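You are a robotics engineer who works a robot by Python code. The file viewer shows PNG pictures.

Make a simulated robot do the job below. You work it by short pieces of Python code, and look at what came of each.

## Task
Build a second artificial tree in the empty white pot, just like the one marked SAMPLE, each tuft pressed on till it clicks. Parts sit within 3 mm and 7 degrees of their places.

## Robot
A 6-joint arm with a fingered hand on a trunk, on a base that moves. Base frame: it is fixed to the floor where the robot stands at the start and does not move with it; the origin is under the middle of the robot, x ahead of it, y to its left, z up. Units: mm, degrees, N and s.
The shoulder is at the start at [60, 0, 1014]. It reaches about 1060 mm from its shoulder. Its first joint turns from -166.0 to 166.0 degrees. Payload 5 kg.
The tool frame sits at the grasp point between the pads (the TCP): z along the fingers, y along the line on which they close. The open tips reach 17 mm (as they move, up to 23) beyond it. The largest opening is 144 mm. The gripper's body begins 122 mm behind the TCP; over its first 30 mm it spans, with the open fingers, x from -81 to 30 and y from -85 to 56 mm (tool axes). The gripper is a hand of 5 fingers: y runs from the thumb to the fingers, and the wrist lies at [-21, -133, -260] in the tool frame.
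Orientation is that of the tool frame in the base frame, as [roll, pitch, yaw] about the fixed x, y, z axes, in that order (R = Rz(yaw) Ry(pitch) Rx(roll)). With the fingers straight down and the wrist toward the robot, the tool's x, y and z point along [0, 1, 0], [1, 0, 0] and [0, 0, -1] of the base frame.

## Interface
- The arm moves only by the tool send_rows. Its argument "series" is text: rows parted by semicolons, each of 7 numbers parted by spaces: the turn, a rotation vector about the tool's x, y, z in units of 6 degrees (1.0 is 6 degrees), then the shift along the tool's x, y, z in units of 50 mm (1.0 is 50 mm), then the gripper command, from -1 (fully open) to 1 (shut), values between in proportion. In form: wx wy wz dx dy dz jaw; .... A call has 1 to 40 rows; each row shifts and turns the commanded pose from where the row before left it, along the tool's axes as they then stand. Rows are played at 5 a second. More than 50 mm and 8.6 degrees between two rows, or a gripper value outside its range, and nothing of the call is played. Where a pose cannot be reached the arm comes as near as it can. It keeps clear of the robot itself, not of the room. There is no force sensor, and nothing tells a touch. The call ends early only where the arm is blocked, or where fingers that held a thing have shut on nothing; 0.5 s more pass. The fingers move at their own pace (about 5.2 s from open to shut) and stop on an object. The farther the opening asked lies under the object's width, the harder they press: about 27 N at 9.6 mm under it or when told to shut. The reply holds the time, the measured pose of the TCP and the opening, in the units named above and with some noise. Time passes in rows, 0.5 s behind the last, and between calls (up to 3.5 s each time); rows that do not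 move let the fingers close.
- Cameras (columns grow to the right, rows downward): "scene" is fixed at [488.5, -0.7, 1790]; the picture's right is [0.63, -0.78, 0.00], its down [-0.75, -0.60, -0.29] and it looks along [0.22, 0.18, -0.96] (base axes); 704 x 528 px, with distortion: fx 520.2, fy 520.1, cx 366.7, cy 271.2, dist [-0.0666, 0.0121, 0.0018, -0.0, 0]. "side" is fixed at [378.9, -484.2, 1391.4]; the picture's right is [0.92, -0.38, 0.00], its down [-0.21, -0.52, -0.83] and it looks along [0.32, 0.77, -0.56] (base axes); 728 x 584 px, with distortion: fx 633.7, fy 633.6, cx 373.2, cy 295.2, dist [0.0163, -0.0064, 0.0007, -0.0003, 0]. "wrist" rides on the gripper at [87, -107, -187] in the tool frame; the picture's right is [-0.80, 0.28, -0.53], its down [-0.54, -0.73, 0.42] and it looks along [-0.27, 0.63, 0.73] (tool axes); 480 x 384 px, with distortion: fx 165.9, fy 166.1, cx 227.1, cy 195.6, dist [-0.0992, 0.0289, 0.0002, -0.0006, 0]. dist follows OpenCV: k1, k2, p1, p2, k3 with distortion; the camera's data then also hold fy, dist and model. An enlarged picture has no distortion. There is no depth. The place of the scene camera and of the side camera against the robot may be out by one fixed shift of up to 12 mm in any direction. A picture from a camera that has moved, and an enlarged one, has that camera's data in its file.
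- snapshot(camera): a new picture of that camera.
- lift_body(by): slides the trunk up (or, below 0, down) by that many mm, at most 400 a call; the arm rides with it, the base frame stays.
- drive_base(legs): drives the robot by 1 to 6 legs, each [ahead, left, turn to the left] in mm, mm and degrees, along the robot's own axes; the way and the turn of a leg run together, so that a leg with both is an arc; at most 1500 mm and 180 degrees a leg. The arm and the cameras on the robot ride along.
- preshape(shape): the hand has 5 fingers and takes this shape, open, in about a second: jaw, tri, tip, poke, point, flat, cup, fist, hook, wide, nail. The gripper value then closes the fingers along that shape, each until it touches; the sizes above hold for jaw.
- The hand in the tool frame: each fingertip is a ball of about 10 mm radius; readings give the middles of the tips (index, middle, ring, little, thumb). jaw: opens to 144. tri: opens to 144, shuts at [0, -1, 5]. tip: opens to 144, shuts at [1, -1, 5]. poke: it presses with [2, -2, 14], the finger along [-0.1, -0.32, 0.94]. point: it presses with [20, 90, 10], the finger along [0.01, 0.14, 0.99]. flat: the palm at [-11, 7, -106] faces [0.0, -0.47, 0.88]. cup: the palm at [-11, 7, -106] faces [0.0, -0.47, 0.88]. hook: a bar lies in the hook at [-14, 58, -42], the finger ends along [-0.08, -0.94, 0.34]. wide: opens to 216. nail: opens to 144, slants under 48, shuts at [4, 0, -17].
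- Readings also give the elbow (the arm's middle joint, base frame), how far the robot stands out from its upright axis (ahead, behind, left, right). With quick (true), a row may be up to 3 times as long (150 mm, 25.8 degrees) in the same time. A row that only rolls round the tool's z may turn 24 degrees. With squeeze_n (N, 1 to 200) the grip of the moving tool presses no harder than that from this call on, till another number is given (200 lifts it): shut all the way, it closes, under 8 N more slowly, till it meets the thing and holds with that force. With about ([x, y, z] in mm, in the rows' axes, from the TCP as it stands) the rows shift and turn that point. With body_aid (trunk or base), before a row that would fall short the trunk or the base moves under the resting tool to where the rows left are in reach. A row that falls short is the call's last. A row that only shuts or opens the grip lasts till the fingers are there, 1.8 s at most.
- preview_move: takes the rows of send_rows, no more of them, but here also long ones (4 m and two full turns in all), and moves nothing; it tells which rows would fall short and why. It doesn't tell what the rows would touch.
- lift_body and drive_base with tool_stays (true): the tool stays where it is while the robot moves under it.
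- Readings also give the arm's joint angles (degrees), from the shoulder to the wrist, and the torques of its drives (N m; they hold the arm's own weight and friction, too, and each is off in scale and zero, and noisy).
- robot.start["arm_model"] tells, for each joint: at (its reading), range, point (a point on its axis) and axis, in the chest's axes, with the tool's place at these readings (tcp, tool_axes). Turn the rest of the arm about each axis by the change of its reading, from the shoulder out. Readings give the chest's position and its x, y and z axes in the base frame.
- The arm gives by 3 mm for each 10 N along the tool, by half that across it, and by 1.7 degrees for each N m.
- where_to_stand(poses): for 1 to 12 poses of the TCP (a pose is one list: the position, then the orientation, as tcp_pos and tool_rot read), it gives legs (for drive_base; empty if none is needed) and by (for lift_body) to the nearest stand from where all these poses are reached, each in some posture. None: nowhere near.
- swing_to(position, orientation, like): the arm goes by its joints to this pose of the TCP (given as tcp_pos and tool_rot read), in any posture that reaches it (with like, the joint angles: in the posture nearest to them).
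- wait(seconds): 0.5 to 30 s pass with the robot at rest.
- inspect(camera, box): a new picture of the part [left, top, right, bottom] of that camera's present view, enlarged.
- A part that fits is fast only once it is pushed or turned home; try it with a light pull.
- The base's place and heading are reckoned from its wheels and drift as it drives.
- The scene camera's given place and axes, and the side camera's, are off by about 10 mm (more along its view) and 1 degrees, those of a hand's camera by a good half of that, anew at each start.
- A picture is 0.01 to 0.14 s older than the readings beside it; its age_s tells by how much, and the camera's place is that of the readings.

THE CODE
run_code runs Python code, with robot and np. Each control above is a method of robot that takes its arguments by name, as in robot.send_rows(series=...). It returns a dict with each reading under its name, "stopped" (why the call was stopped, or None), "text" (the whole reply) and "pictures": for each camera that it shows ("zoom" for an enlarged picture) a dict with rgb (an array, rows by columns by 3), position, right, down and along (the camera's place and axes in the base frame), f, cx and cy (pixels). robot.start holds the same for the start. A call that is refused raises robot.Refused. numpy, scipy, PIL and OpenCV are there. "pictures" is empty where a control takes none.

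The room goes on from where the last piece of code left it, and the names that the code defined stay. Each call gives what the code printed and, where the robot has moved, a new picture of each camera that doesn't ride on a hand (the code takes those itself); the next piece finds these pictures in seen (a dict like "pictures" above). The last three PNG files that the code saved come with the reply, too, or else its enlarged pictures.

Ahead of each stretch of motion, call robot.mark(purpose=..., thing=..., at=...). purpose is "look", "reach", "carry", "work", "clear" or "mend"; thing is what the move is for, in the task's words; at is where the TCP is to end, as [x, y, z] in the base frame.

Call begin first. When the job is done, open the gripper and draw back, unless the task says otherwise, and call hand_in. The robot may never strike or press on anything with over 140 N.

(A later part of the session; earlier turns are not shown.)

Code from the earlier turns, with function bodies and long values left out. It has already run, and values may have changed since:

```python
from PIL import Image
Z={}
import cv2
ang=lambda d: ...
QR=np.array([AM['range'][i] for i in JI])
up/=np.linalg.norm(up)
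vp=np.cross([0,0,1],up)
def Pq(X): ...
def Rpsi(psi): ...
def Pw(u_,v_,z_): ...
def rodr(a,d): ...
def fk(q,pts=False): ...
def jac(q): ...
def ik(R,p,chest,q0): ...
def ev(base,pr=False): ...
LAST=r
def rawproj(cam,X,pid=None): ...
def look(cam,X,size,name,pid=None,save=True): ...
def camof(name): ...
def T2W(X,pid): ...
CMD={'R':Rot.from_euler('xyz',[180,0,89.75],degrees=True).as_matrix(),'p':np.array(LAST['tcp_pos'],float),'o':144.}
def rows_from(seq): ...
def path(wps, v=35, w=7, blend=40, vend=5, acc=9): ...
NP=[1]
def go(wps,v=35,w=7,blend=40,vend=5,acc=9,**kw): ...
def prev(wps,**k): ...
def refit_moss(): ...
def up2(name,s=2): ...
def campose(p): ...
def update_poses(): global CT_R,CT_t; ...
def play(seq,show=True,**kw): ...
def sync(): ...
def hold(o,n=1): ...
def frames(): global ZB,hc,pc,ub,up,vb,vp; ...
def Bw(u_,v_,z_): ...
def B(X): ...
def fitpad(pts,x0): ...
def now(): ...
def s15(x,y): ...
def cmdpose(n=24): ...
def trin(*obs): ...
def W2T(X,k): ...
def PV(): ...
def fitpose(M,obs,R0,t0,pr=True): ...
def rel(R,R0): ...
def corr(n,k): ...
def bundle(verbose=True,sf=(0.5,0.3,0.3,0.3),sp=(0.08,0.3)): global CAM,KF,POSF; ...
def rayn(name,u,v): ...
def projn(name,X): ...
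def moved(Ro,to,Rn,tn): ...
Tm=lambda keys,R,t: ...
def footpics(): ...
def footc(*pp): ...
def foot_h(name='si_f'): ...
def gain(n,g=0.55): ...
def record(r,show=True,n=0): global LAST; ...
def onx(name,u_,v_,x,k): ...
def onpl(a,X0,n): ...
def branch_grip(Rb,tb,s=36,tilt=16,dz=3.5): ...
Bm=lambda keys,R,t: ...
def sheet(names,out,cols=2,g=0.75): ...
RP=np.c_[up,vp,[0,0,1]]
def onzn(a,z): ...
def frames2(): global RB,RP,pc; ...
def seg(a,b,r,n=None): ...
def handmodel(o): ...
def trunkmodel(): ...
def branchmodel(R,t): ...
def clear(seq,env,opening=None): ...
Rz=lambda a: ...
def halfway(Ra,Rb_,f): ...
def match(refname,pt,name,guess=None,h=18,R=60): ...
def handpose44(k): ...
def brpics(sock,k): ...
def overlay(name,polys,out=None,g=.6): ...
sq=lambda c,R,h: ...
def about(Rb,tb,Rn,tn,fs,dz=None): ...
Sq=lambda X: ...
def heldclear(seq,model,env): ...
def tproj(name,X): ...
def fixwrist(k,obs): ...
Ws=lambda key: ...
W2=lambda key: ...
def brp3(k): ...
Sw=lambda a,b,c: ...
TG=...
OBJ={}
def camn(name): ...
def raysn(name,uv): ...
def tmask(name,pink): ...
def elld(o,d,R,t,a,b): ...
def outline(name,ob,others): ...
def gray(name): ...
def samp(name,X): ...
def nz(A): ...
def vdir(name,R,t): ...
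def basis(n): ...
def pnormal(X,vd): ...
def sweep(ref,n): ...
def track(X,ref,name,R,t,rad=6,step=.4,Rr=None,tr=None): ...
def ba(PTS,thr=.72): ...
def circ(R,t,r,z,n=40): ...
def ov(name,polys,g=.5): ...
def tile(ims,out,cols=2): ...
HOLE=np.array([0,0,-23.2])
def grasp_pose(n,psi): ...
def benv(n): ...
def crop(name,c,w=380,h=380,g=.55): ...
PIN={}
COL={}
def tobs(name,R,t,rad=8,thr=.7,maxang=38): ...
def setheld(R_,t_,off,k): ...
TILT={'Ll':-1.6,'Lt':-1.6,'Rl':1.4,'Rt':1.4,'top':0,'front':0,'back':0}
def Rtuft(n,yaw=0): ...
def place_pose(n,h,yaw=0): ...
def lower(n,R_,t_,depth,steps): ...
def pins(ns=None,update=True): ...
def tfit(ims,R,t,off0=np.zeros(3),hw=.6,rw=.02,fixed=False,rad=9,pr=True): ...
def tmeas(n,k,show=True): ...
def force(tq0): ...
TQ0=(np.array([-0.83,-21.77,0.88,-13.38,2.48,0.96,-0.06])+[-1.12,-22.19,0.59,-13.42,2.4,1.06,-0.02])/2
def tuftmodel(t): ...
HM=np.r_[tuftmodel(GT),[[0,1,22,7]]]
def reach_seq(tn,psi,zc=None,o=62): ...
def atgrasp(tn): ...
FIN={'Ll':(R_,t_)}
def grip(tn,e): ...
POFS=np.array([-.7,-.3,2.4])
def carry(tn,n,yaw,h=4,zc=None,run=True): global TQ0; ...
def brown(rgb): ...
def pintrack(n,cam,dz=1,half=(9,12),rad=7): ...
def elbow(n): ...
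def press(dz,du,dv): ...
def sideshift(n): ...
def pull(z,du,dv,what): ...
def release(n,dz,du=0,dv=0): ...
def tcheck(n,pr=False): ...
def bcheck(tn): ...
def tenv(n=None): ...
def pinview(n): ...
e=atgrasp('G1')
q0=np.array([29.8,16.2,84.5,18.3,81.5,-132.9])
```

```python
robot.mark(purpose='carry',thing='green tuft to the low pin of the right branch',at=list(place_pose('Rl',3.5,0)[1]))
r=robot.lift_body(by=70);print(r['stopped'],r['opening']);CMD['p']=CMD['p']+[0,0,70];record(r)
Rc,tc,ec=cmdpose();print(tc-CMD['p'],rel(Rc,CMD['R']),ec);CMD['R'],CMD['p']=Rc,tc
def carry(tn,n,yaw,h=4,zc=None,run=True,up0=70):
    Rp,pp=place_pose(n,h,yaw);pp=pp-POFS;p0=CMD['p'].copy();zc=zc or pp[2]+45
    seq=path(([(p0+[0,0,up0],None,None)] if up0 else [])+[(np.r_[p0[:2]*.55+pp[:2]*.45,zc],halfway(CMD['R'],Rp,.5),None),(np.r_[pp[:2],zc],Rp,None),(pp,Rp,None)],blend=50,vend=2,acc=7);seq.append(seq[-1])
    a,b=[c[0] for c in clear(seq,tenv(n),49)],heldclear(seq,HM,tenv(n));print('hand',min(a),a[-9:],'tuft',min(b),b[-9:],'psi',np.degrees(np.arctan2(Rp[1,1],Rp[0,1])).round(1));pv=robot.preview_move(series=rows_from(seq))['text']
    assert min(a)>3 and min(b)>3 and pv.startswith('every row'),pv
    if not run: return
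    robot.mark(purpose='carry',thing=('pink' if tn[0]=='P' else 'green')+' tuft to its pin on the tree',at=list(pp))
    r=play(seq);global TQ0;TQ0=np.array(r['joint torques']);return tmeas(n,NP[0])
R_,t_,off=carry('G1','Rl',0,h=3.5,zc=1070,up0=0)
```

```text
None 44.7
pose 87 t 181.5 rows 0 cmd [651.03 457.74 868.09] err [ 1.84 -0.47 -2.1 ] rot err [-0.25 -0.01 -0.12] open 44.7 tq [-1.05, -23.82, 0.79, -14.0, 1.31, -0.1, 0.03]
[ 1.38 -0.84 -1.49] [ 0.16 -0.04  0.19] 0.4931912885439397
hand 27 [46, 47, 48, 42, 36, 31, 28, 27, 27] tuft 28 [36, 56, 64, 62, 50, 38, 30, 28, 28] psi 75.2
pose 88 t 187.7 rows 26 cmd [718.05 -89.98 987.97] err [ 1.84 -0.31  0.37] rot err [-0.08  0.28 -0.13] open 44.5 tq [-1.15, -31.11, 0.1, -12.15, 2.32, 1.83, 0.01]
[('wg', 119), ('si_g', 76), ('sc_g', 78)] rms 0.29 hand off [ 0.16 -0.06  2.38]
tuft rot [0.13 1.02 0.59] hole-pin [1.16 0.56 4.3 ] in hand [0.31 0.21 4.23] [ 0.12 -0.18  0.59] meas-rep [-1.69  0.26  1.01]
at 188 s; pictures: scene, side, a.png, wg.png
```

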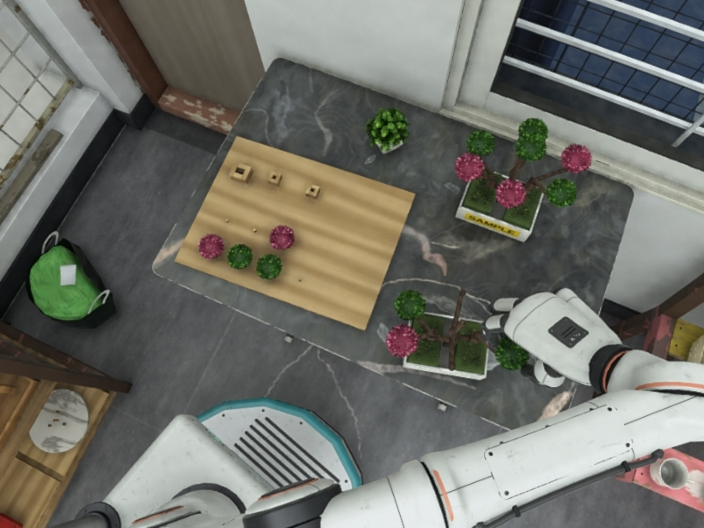

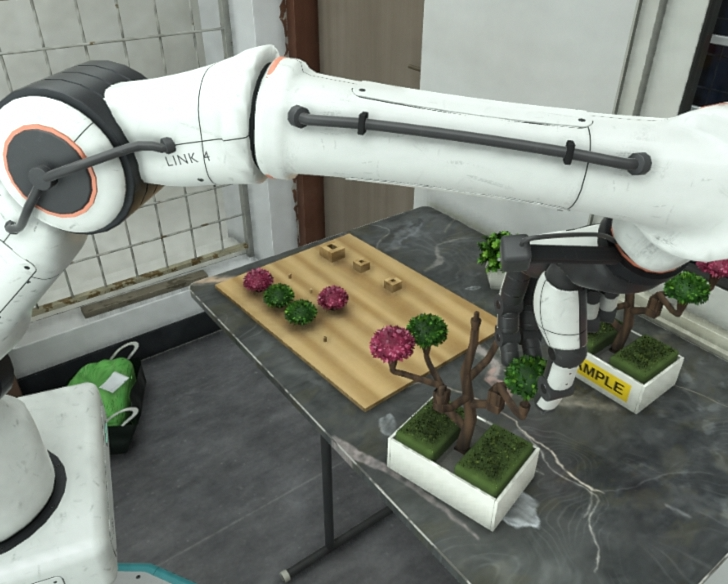

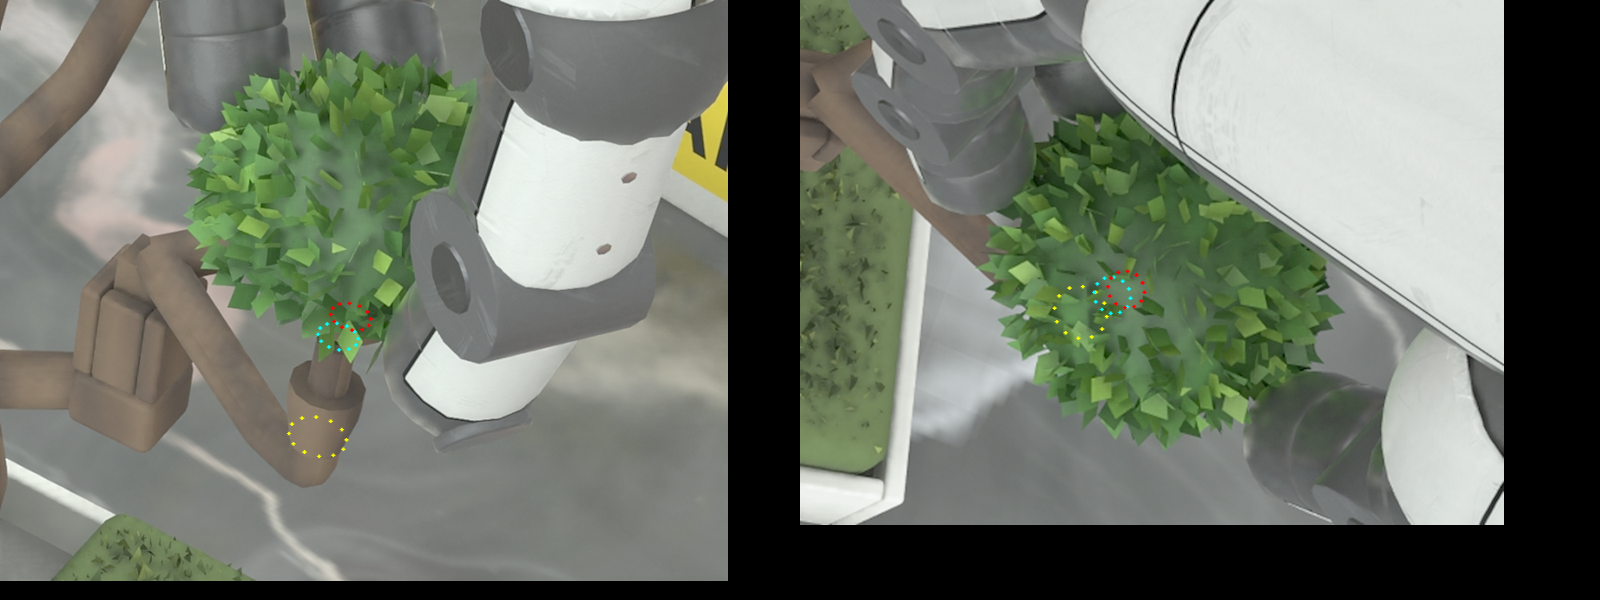

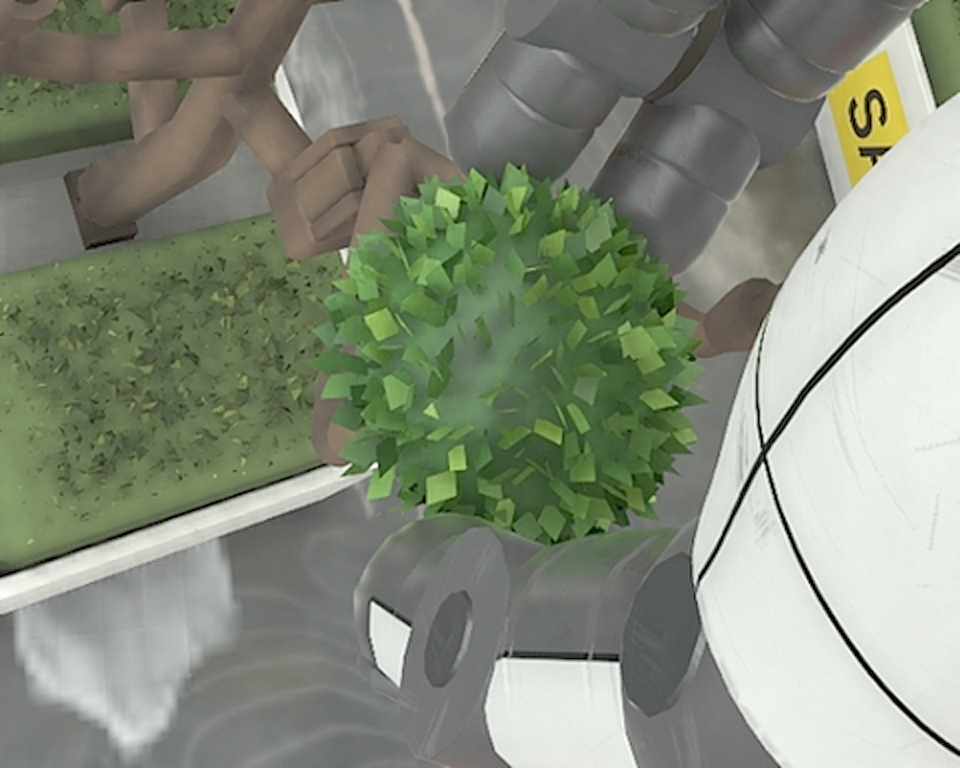

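```python
Rc,tc,ec=cmdpose();print(tc-CMD['p'],rel(Rc,CMD['R']),ec)
def lower(n,R_,t_,depth,steps,bias=(0,0)):
    h=R_@HOLE+t_;ax=Rtuft(n)[:,2];e=h-PIN[n];hz=e@ax;lat=e-ax*hz-up*bias[0]-vp*bias[1];p0=CMD['p'].copy()
    return [(CMD['R'],p0-lat-ax*(hz+depth)*f,CMD['o']) for f in steps]
elbow('Rl')
seq=lower('Rl',R_,t_,4,[.12,.3,.48,.66,.84,1,1],(.5,-.2))
robot.mark(purpose='work',thing='press green tuft onto its pin',at=list(seq[-1][1]+[0,0,-9]))
r=play(seq);k=NP[0];R_,t_,off=tmeas('Rl',k);elbow('Rl');pins(['top'],False);print(force(TQ0))
```

```text
[ 0.46 -0.16  0.25] [ 0.03 -0.07 -0.1 ] 0.44079273676516206
  elbow right -2.8 up 2.1 ncc 0.99
pose 89 t 189.5 rows 7 cmd [717.03 -89.7  979.68] err [ 0.2  -0.24 -0.85] rot err [-0.02  0.22 -0.12] open 45.9 tq [-0.79, -30.98, 0.65, -12.54, 2.34, 1.84, -0.07]
[('wg', 117), ('si_g', 87), ('sc_g', 78)] rms 0.28 hand off [-0.52 -0.03  2.02]
tuft rot [-0.1   1.01 -0.53] hole-pin [-0.17 -1.4  -4.13] in hand [0.87 0.   4.01] [-0.09 -0.19 -0.53] meas-rep [-0.72  0.2   1.87]
  elbow right -3.0 up 1.2 ncc 0.99
  pin top moved [-4.23  0.35  0.24] ncc 0.96 0.89
(array([-0.39, -0.04, -0.31]), array([ 0.23,  0.31, -0.19,  0.02,  0.07, -0.06]))
at 189 s; pictures: scene, side, a.png, wg.png
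```

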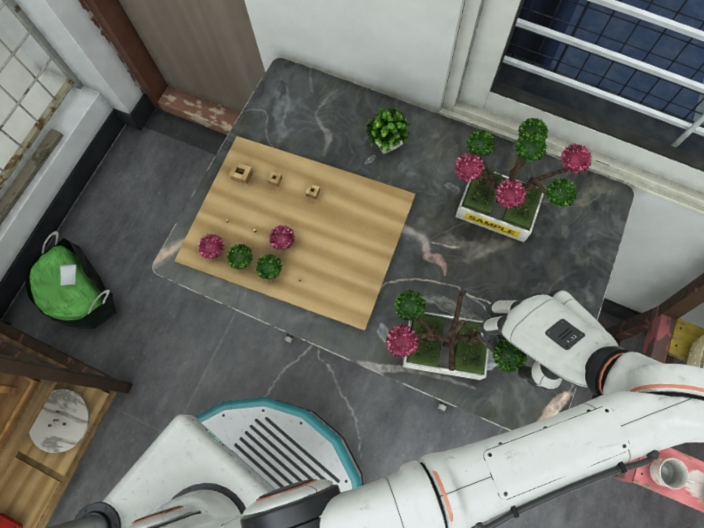

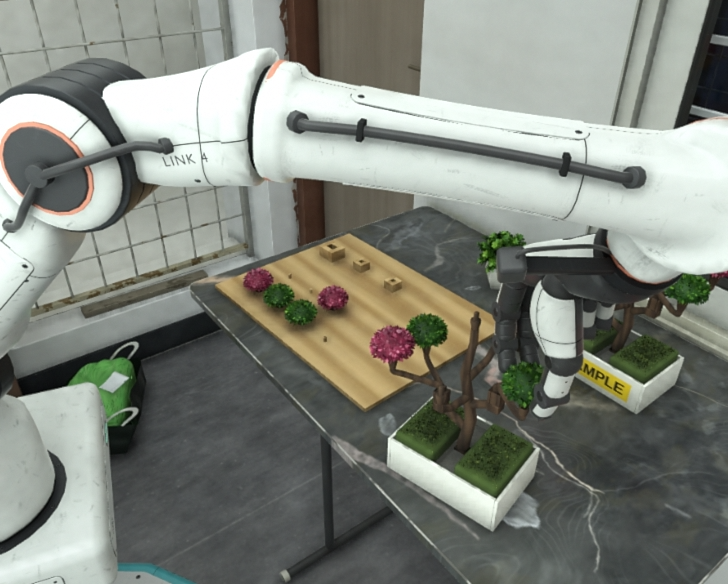

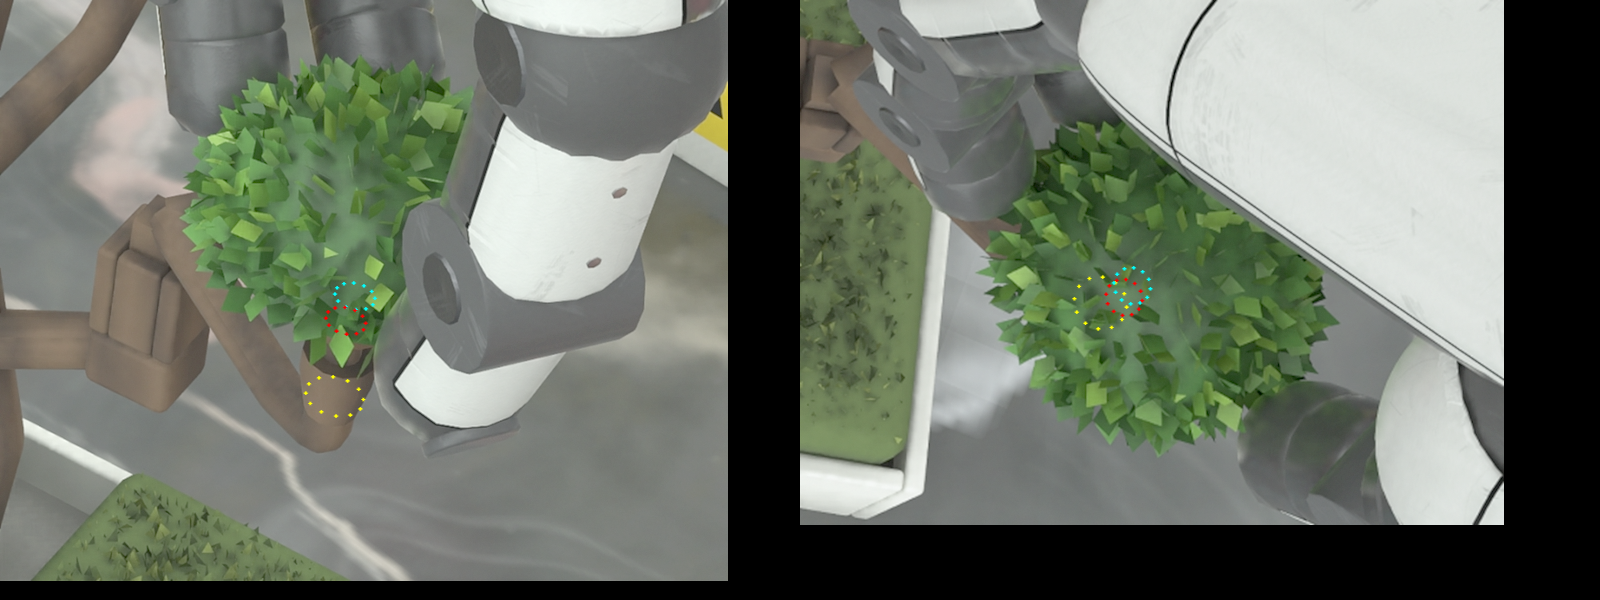

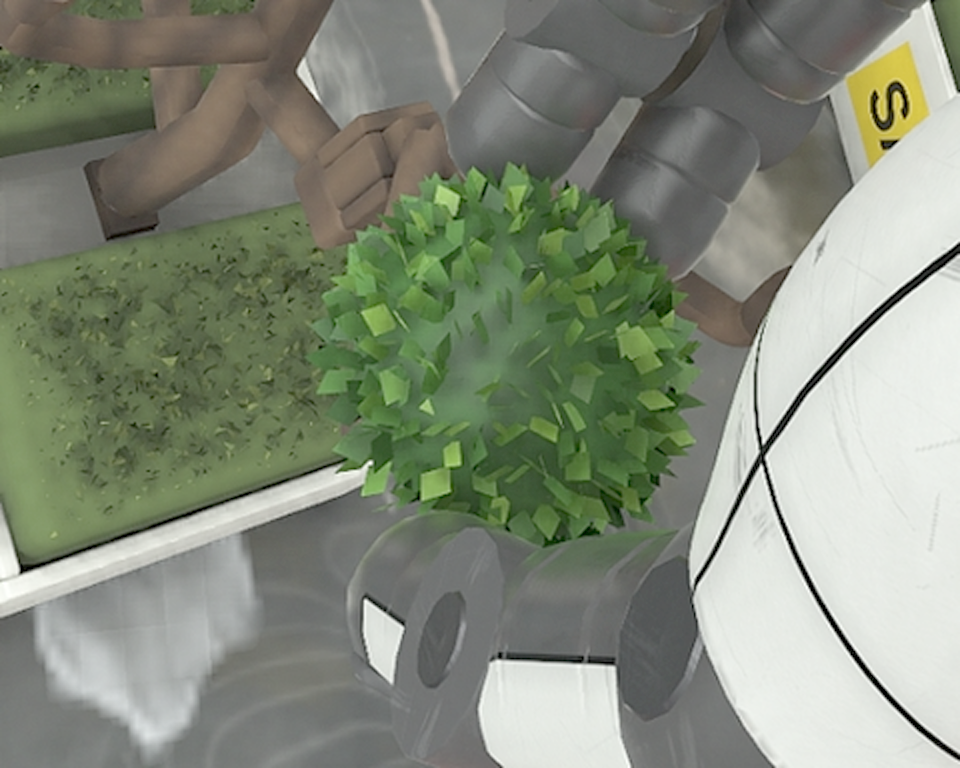

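```python
def press(dz,du,dv):
    p0=CMD['p'].copy();return play([(CMD['R'],p0+(up*du+vp*dv)*min(1,f*1.4)+[0,0,-dz*f],30) for f in(.12,.29,.47,.64,.8,.92,1,1)])
r=press(16.5,6.5,-.5);k=NP[0];R_,t_,off=tmeas('Rl',k);elbow('Rl');pins(['top'],False);print(force(TQ0))
```

```text
pose 90 t 191.1 rows 8 cmd [719.77 -95.62 963.18] err [-1.26 -1.14  6.03] rot err [ 0.12  0.03 -0.22] open 45.3 tq [-2.97, -25.25, 0.42, -9.15, 1.61, 1.6, -0.11]
[('wg', 112), ('si_g', 91), ('sc_g', 72)] rms 0.28 hand off [-2.09 -0.79  7.62]
tuft rot [ 1.14  2.13 -0.59] hole-pin [  6.76  -3.31 -14.93] in hand [ 0.31 -0.82  3.92] [ 1.14  0.93 -0.58] meas-rep [-0.83  0.35  0.59]
  elbow right 2.1 up -4.1 ncc 0.73
  pin top moved [ 3.97 -2.1   0.02] ncc 0.95 0.95
(array([ 2.71, -0.9 ,  9.1 ]), array([-0.39,  0.48, -0.67, -0.16,  0.13, -0.1 ]))
at 191 s; pictures: scene, side, a.png, wg.png
```

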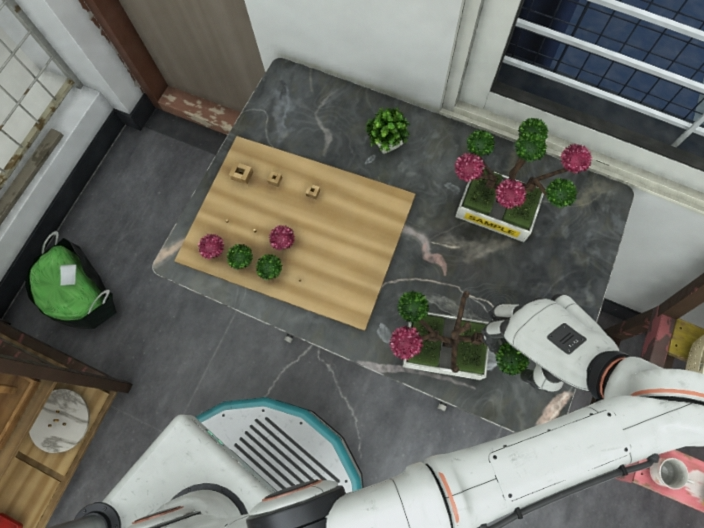

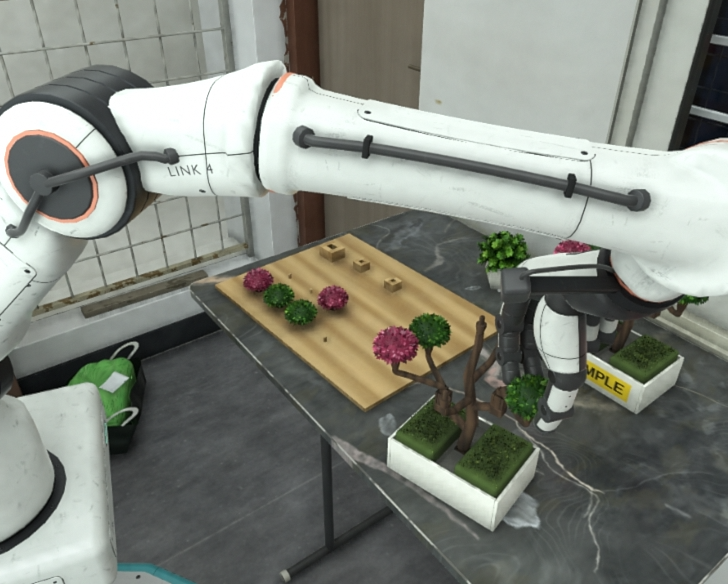

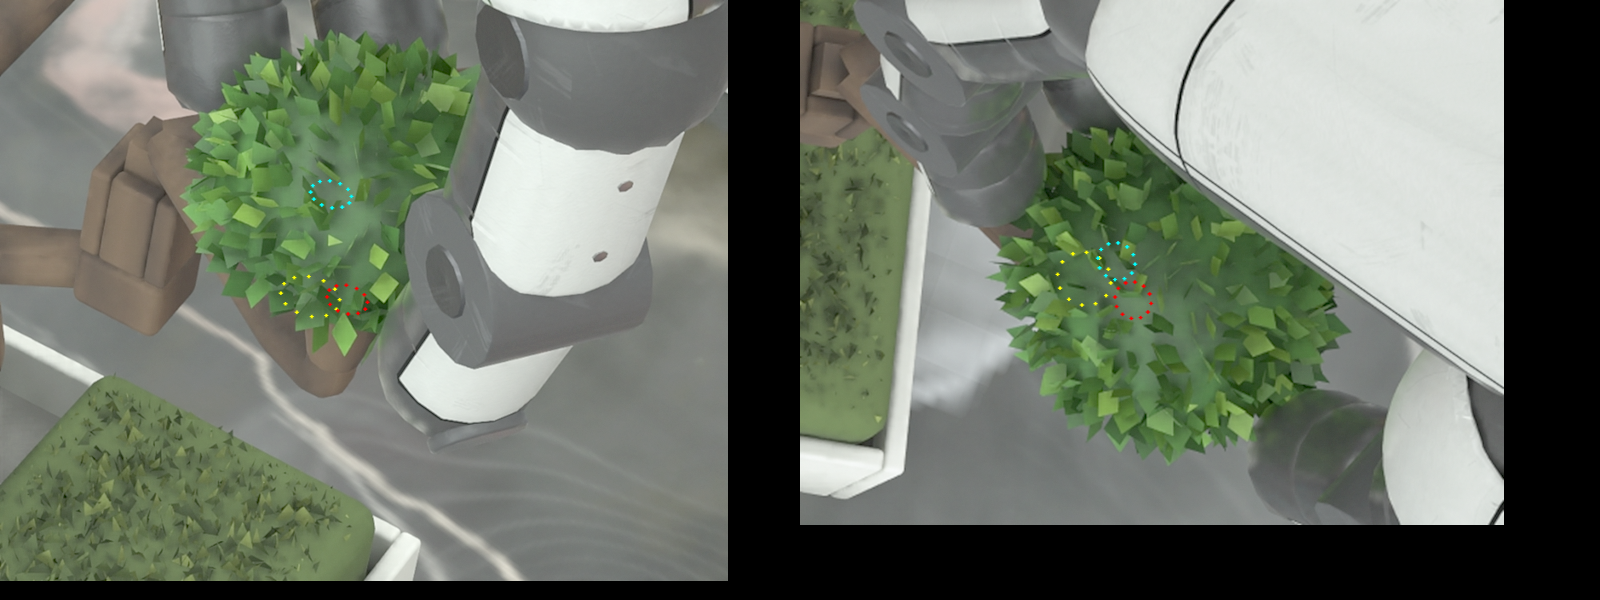

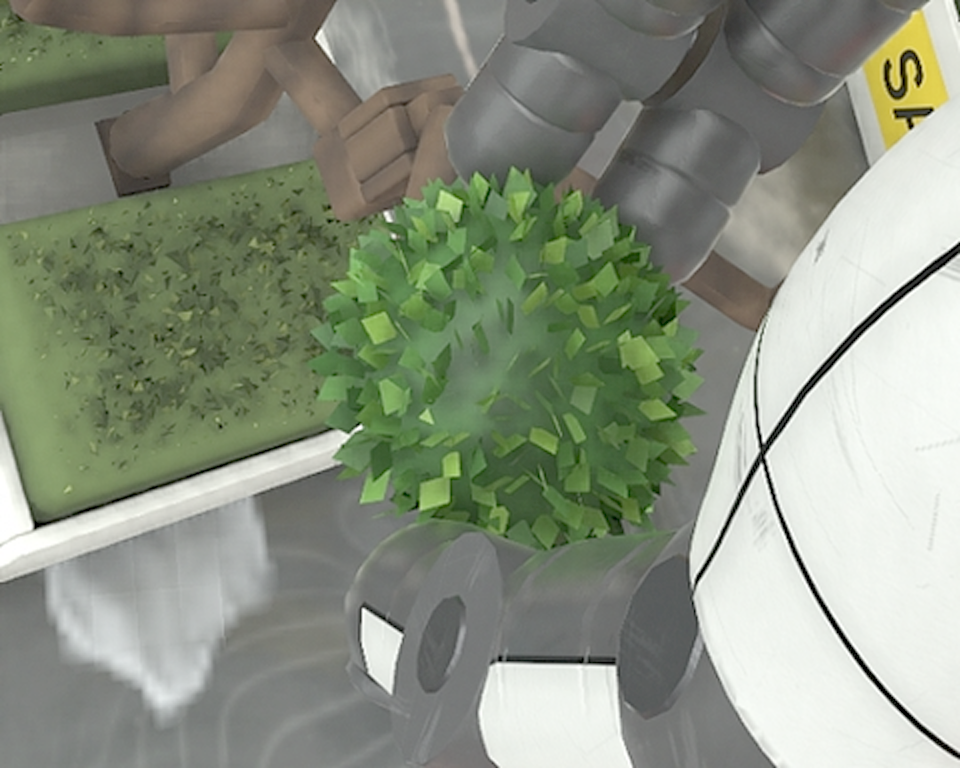

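```python
r=pull(975.6,-3.3,1.5,'green');k=NP[0];R_,t_,off=tmeas('Rl',k);elbow('Rl');pins(['top'],False);print(force(TQ0))
```

```text
pose 91 t 192.5 rows 5 cmd [719.46 -92.   975.6 ] err [-1.13 -0.33 -0.85] rot err [-0.04  0.34 -0.18] open 45.2 tq [-0.78, -31.37, 0.62, -12.31, 2.29, 1.97, -0.05]
[('wg', 121), ('si_g', 89), ('sc_g', 77)] rms 0.27 hand off [-2.06 -0.37  1.63]
tuft rot [ 0.51  1.54 -0.57] hole-pin [ 2.8  -1.68 -8.84] in hand [ 0.57 -0.32  4.27] [ 0.52  0.34 -0.57] meas-rep [-0.92 -0.05  1.48]
  elbow right -0.7 up 1.4 ncc 0.98
  pin top moved [-0.67 -1.3  -0.05] ncc 0.97 0.99
(array([ 0.15,  0.58, -0.65]), array([ 0.16,  0.12, -0.04,  0.02,  0.04, -0.09]))
at 193 s; pictures: scene, side, a.png, wg.png
```

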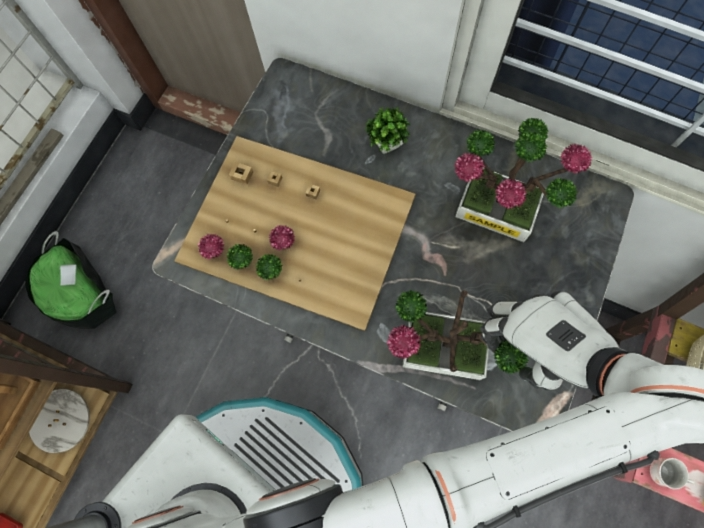

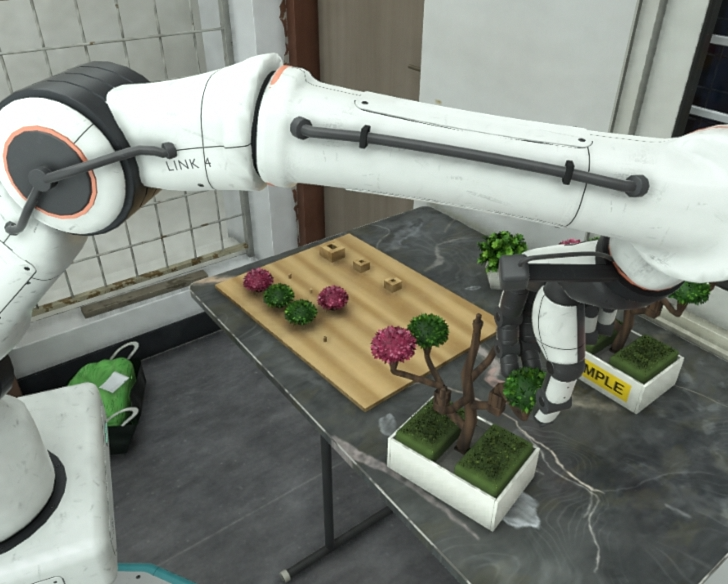

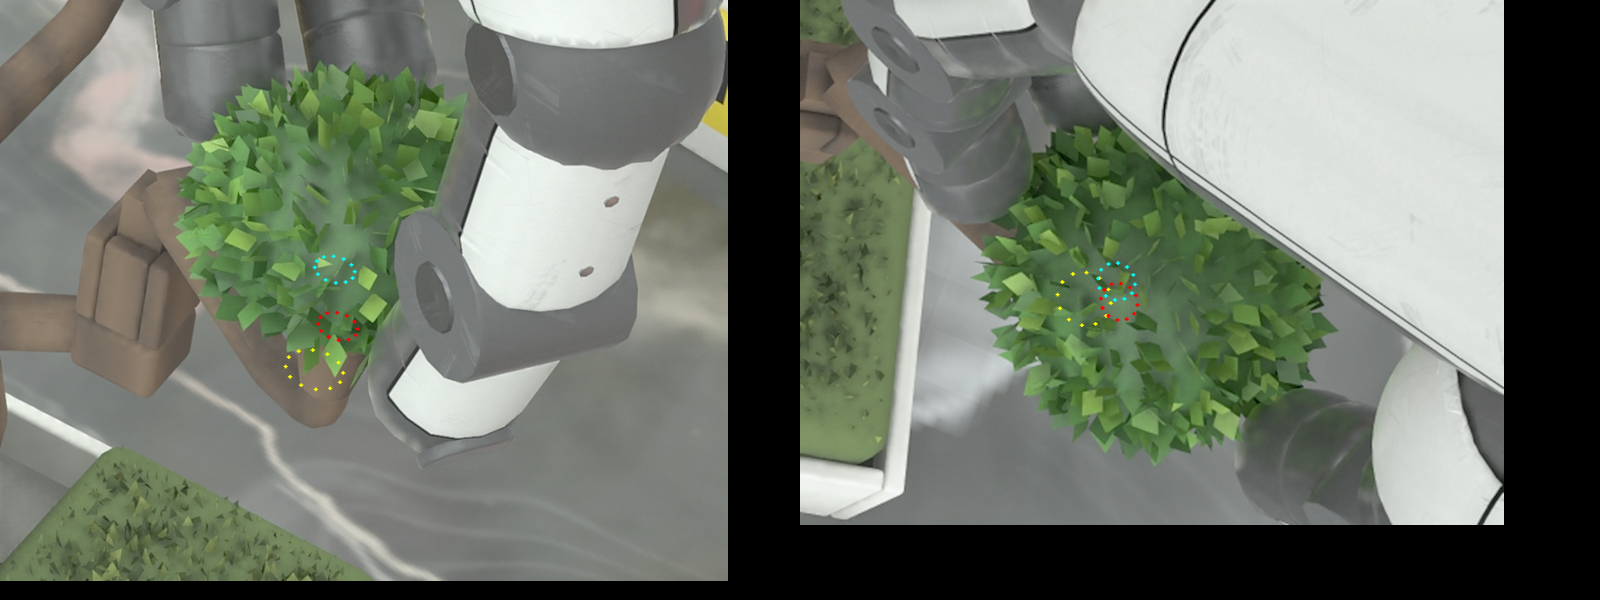

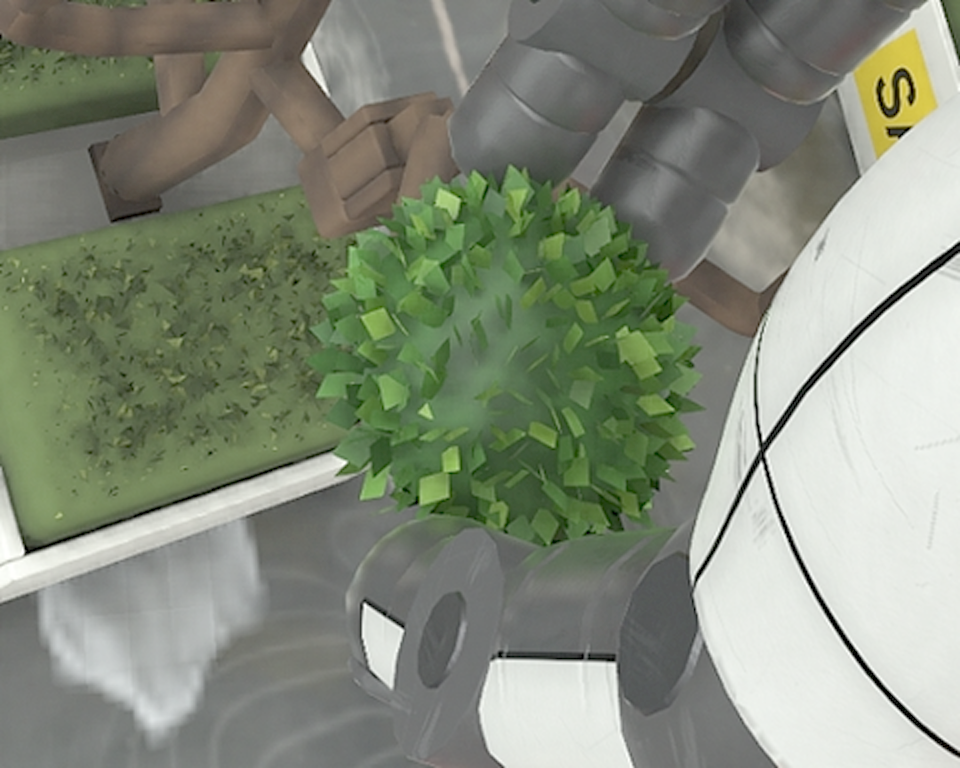

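```python
def seatview(R0,t0,label,fit=True):
    look('side',t0,110,'si_k',save=False)
    O=tobs('si_k',R0,t0,16,.75);X=np.array([o[0] for o in O]);e=np.median(np.array([o[1] for o in O])-projn('si_k',X@R0.T+t0),0);o,d=raysn('si_k',[projn('si_k',t0)[0]+e]);t0=o+d[0]*np.linalg.norm(t0-o)
    if fit:
        look('scene',t0,110,'sc_k',save=False);R0,t0,_=tfit(['si_k','sc_k'],R0,t0,rad=12)
    print(label,rel(R0,RP))
    look('side',t0+[0,0,-28],45,'si_v',save=False)
    return ov('si_v',[(circ(R0,t0,4.1,-34.6,24),(255,255,0)),(circ(R0,t0,6.2,-23,24),(0,255,255))],.5),(R0,t0)
ims=[seatview(R_,t_,'Rl')[0],seatview(*FIN['Ll'],'Ll')[0],seatview(*FIN['Lt'],'Lt')[0]]
ob=OBJ['SRl'];ims.append(ov('si_cSRl',[(circ(ob['R'],ob['t'],4.1,-34.6,24),(255,255,0)),(circ(ob['R'],ob['t'],6.2,-23,24),(0,255,255))],.5))
tile(ims,'a')
```

```text
[('si_k', 91), ('sc_k', 76)] rms 0.33 hand off [0. 0. 0.]
Rl [ 0.48  1.44 -0.69]
[('si_k', 158), ('sc_k', 140)] rms 0.24 hand off [0. 0. 0.]
Ll [ 0.33 -1.97  4.46]
[('si_k', 169), ('sc_k', 140)] rms 0.23 hand off [0. 0. 0.]
Lt [ 0.28 -1.94  2.54]
at 193 s; pictures: a.png
```

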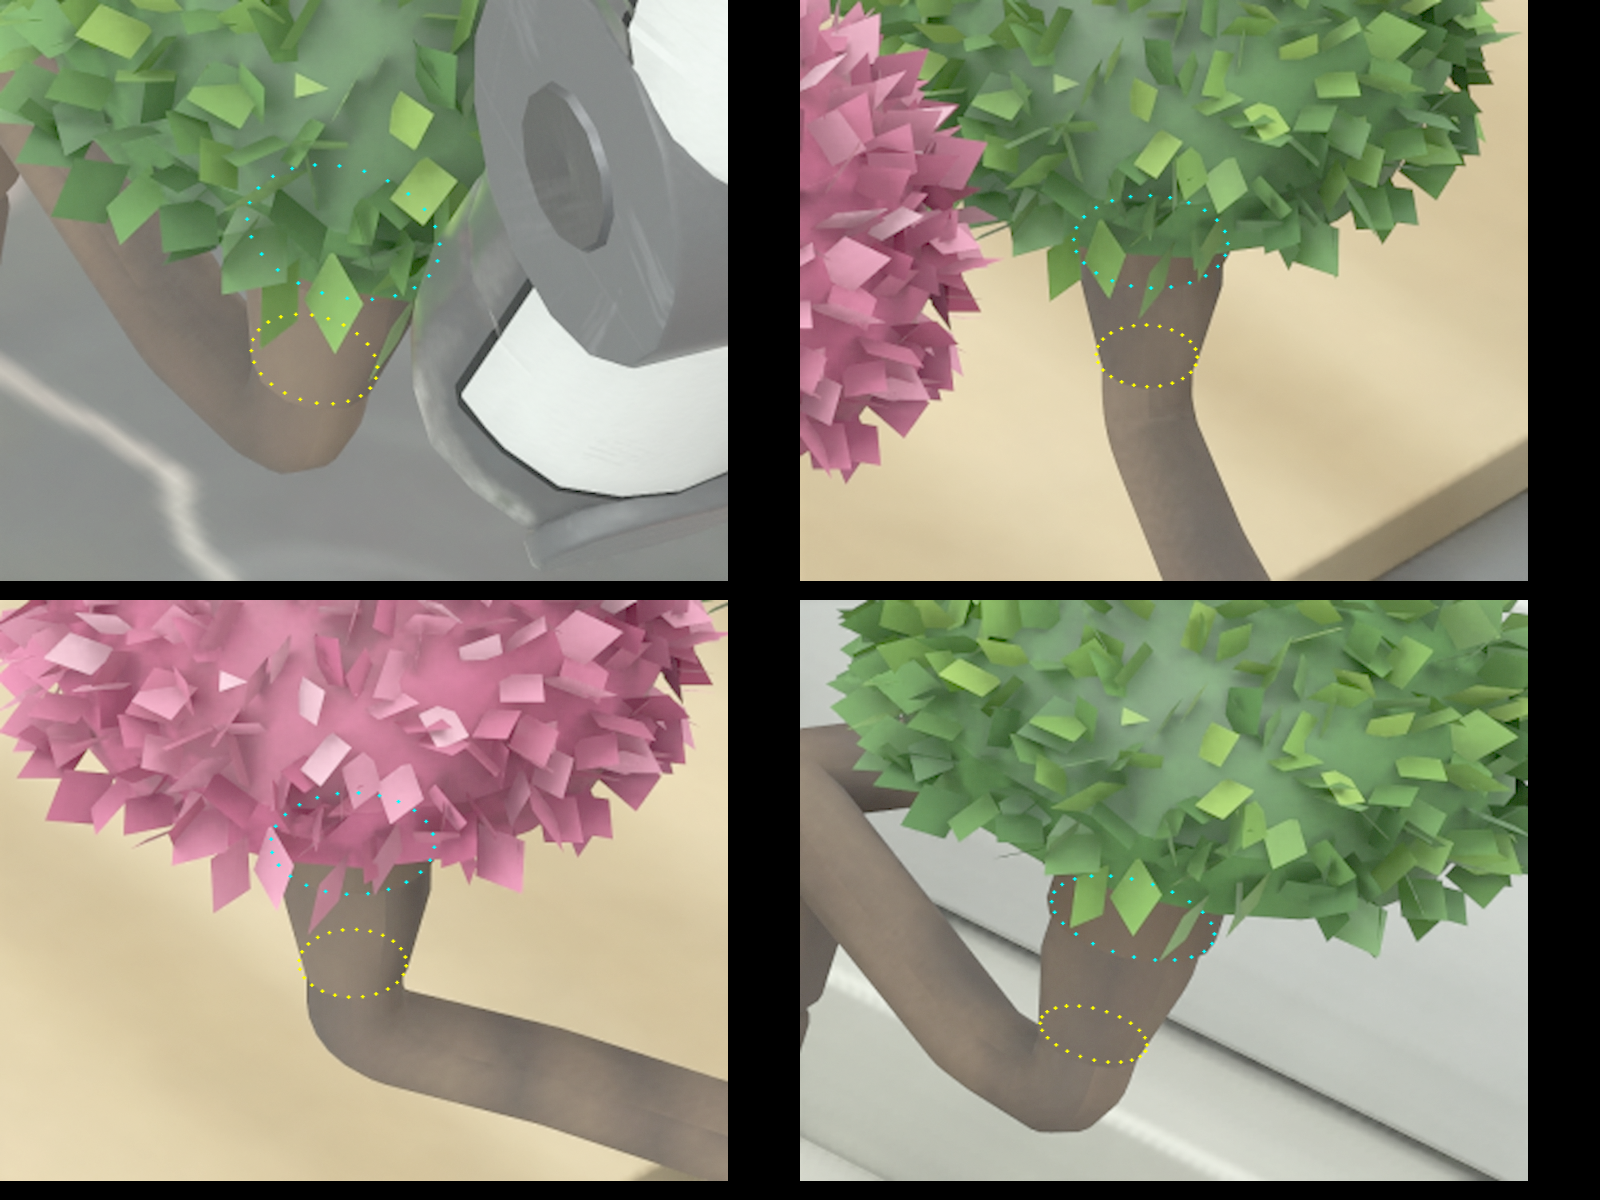

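```python
def avgpic(X,size,name,n=6):
    A=[]
    for i in range(n): look('side',X,size,name,save=False);A.append(Z[name]['rgb'].astype(float))
    Z[name]['avg']=np.mean(A,0)
def strip(name,R0,t0):
    vd=vdir(name,R0,t0);az=np.arctan2(vd[1],vd[0]);zs=np.arange(-19,-40,-.04);an=az+np.radians(np.linspace(-75,75,380))
    rr=np.interp(-zs,[19,25,34.8,40],[6.1,6,4.1,3.8]);X=np.stack([rr[:,None]*np.cos(an),rr[:,None]*np.sin(an),zs[:,None]+0*an],-1)
    uv=projn(name,X.reshape(-1,3)@R0.T+t0).reshape(len(zs),-1,2).astype(np.float32);a=cv2.remap(Z[name].get('avg',Z[name]['rgb']).astype(np.float32),uv[...,0],uv[...,1],cv2.INTER_CUBIC)[...,0]
    a=np.log(a+3);a=a-a[300:340].mean(0);im=np.repeat(np.clip(128+a*450,0,255).astype(np.uint8)[...,None],3,2)
    for z in range(20,40): j=int((z-19)/.04);im[j,:14 if z%5 else 40]=(255,0,0)
    return im
ims=[]
for lab,(R0,t0) in[('Rl',(R_,t_)),('Ll',FIN['Ll']),('Lt',FIN['Lt'])]:
    _,(Ra,ta)=seatview(R0,t0,lab);avgpic(ta+[0,0,-28],45,'si_v');ims.append(strip('si_v',Ra,ta))
for n in('SRl','SRt'): ims.append(strip('si_c'+n,OBJ[n]['R'],OBJ[n]['t']))
ims.append(strip('si_Sfront',OBJ['Sfront']['R'],OBJ['Sfront']['t']))
tile(ims,'a',3)
```

```text
[('si_k', 91), ('sc_k', 79)] rms 0.33 hand off [0. 0. 0.]
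Rl [ 0.47  1.48 -0.66]
[('si_k', 155), ('sc_k', 139)] rms 0.24 hand off [0. 0. 0.]
Ll [ 0.31 -2.02  4.44]
[('si_k', 170), ('sc_k', 140)] rms 0.23 hand off [0. 0. 0.]
Lt [ 0.3  -1.94  2.53]
at 193 s; pictures: a.png
```

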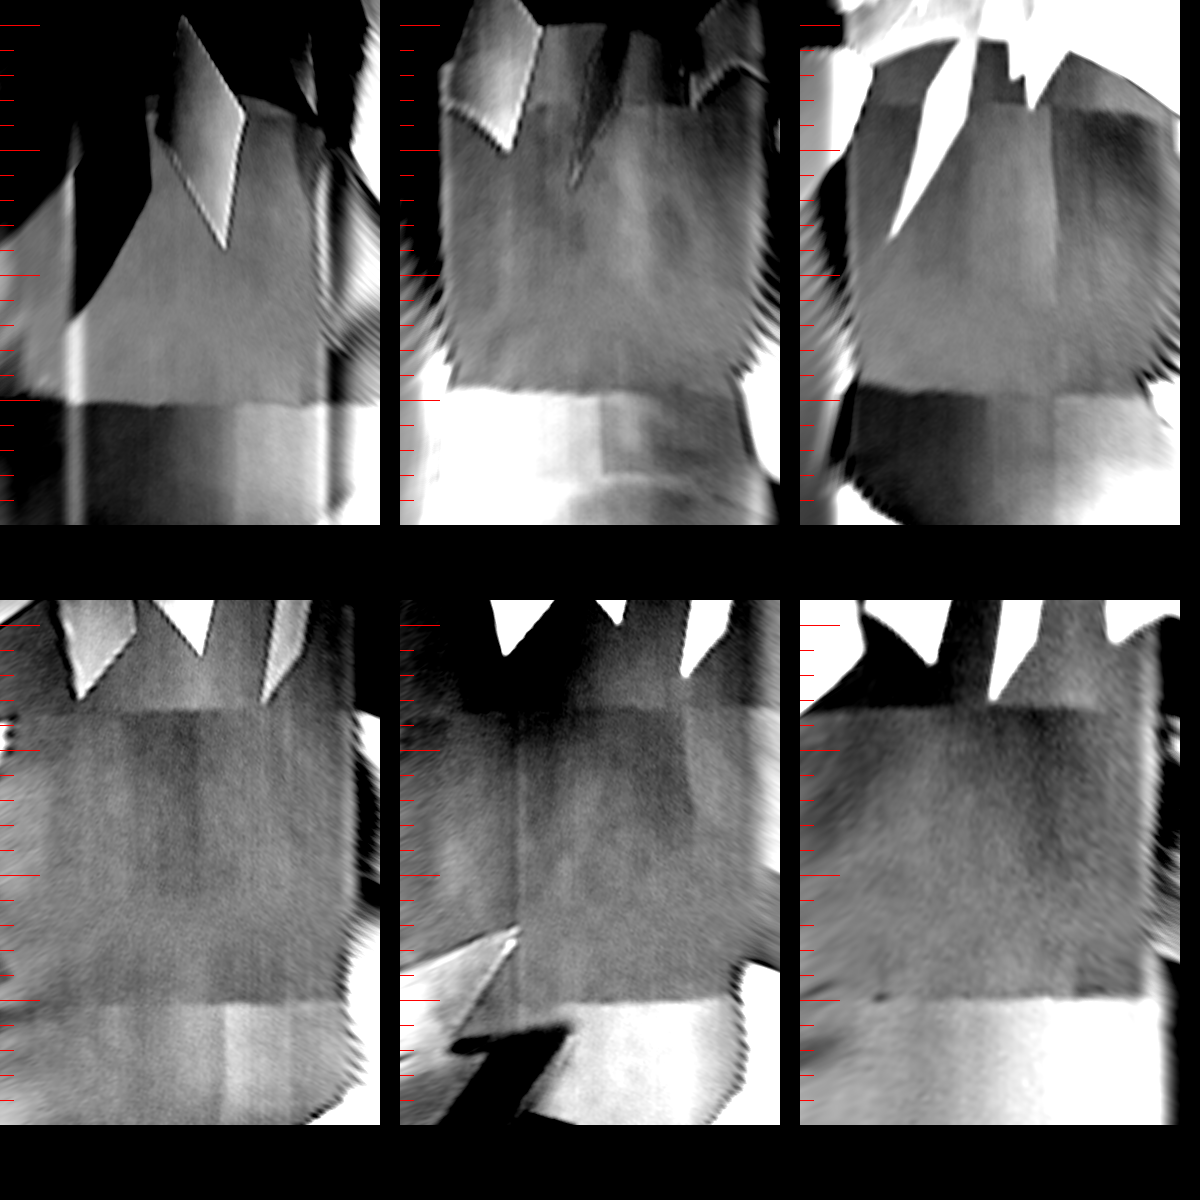

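```python
def seat(n,R0=None,t0=None,out='c'):
    if R0 is None: R0,t0=FIN[n]
    avgpic(t0+[0,0,-28],45,'si_v',4);Image.fromarray(strip('si_v',R0,t0)).save(out+'.png')
release('Rl',3.0,-1.2,0)
dG=bcheck('P3')
print([(ps,clear([(*grasp_pose('P3',ps),62)],benv('P3'))[0][0]) for ps in(55,60,64,68)])
c=Pw(*TG['Rt']);print([(ps,min(x[0] for x in clear([(Rpsi(ps),c+[0,0,5+h],62) for h in(0,15,30,50)],tenv('Rt')))) for ps in(60,66,70,76,85)])
GOFF=np.array([-.4,.6,0])+dG*[1,1,0]
def reach_seq(tn,psi,zc=None,o=62,f=.65):
    Rg,pg=grasp_pose(tn,psi);pg=pg+GOFF;p0=CMD['p'].copy();zc=zc or p0[2]+60
    seq=path([(np.r_[p0[:2],zc],None,None),(np.r_[p0[:2]*(1-f)+pg[:2]*f,zc],halfway(CMD['R'],Rg,.7),o),(pg+[0,0,75],Rg,o),(pg,Rg,o)],blend=45,vend=4,acc=8)
    a=[c[0] for c in clear(seq,tenv())];b=[c[0] for c in clear(seq,benv(tn))][-6:];pv=robot.preview_move(series=rows_from(seq))['text'];print('tree',a[:14],'board',b,pv[:22])
    assert min(a[1:])>3 and min(b)>3 and pv.startswith('every row');return seq
seq=reach_seq('P3',61,zc=1050,f=.5)
robot.mark(purpose='reach',thing='pink tuft',at=list(seq[-1][1]))
r=play(seq);e=atgrasp('P3');pins();tcheck('Rl');pinview('Rt')
```

```text
pose 92 t 194.4 rows 3 cmd [718.88 -90.96 972.6 ] err [-0.69 -0.94 -0.14] rot err [-0.08  0.25 -0.19] open 61.9 tq [-1.23, -30.38, 0.16, -12.9, 2.31, 1.88, -0.05]
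[('wg', 126), ('si_g', 90), ('sc_g', 79)] rms 0.27 hand off [-1.73 -0.54  2.55]
tuft rot [ 0.54  1.41 -0.73] hole-pin [  1.79  -1.12 -10.94] in hand [0.44 0.04 4.28] [ 0.55  0.21 -0.72] meas-rep [-1.04  0.4   1.69]
[('si_k', 131), ('sc_k', 172)] rms 0.17 hand off [0. 0. 0.]
P3 moved [ 0.12 -0.02 -0.03] [ 0.    0.11 -0.  ]
[(55, 17), (60, 13), (64, 10), (68, 7)]
[(60, 7), (66, 11), (70, 13), (76, 17), (85, 23)]
tree [5, 14, 32, 31, 24, 33, 37, 41, 63, 77, 86, 100, 116, 132] board [69, 51, 31, 18, 14, 13] every row is in reach

pose 93 t 201.0 rows 27 cmd [566.1  498.64 797.69] err [0.34 0.66 0.69] rot err [-0.31 -0.01 -0.08] open 61.9 tq [-0.71, -20.54, 0.36, -12.48, 0.8, -0.14, -0.02]
[('wg', 118)] rms 0.23 hand off [-0.16 -0.17  1.37]
tuft in tool [-0.58  0.86  6.37]
  pin top moved [-1.98 -0.45  0.11] ncc 0.99 0.97
  pin back moved [-1.63 -0.3  -0.05] ncc 0.89 0.98
  pin front moved [-1.18 -0.13 -0.3 ] ncc 0.91 0.98
  pin Rt moved [-1.71 -0.44  0.67] ncc 0.98 0.98
  Rl rot [ 0.46  1.57 -0.73] vs sample [-0.43 -0.77 -0.15]
at 201 s; pictures: scene, side, wg.png, b.png
```

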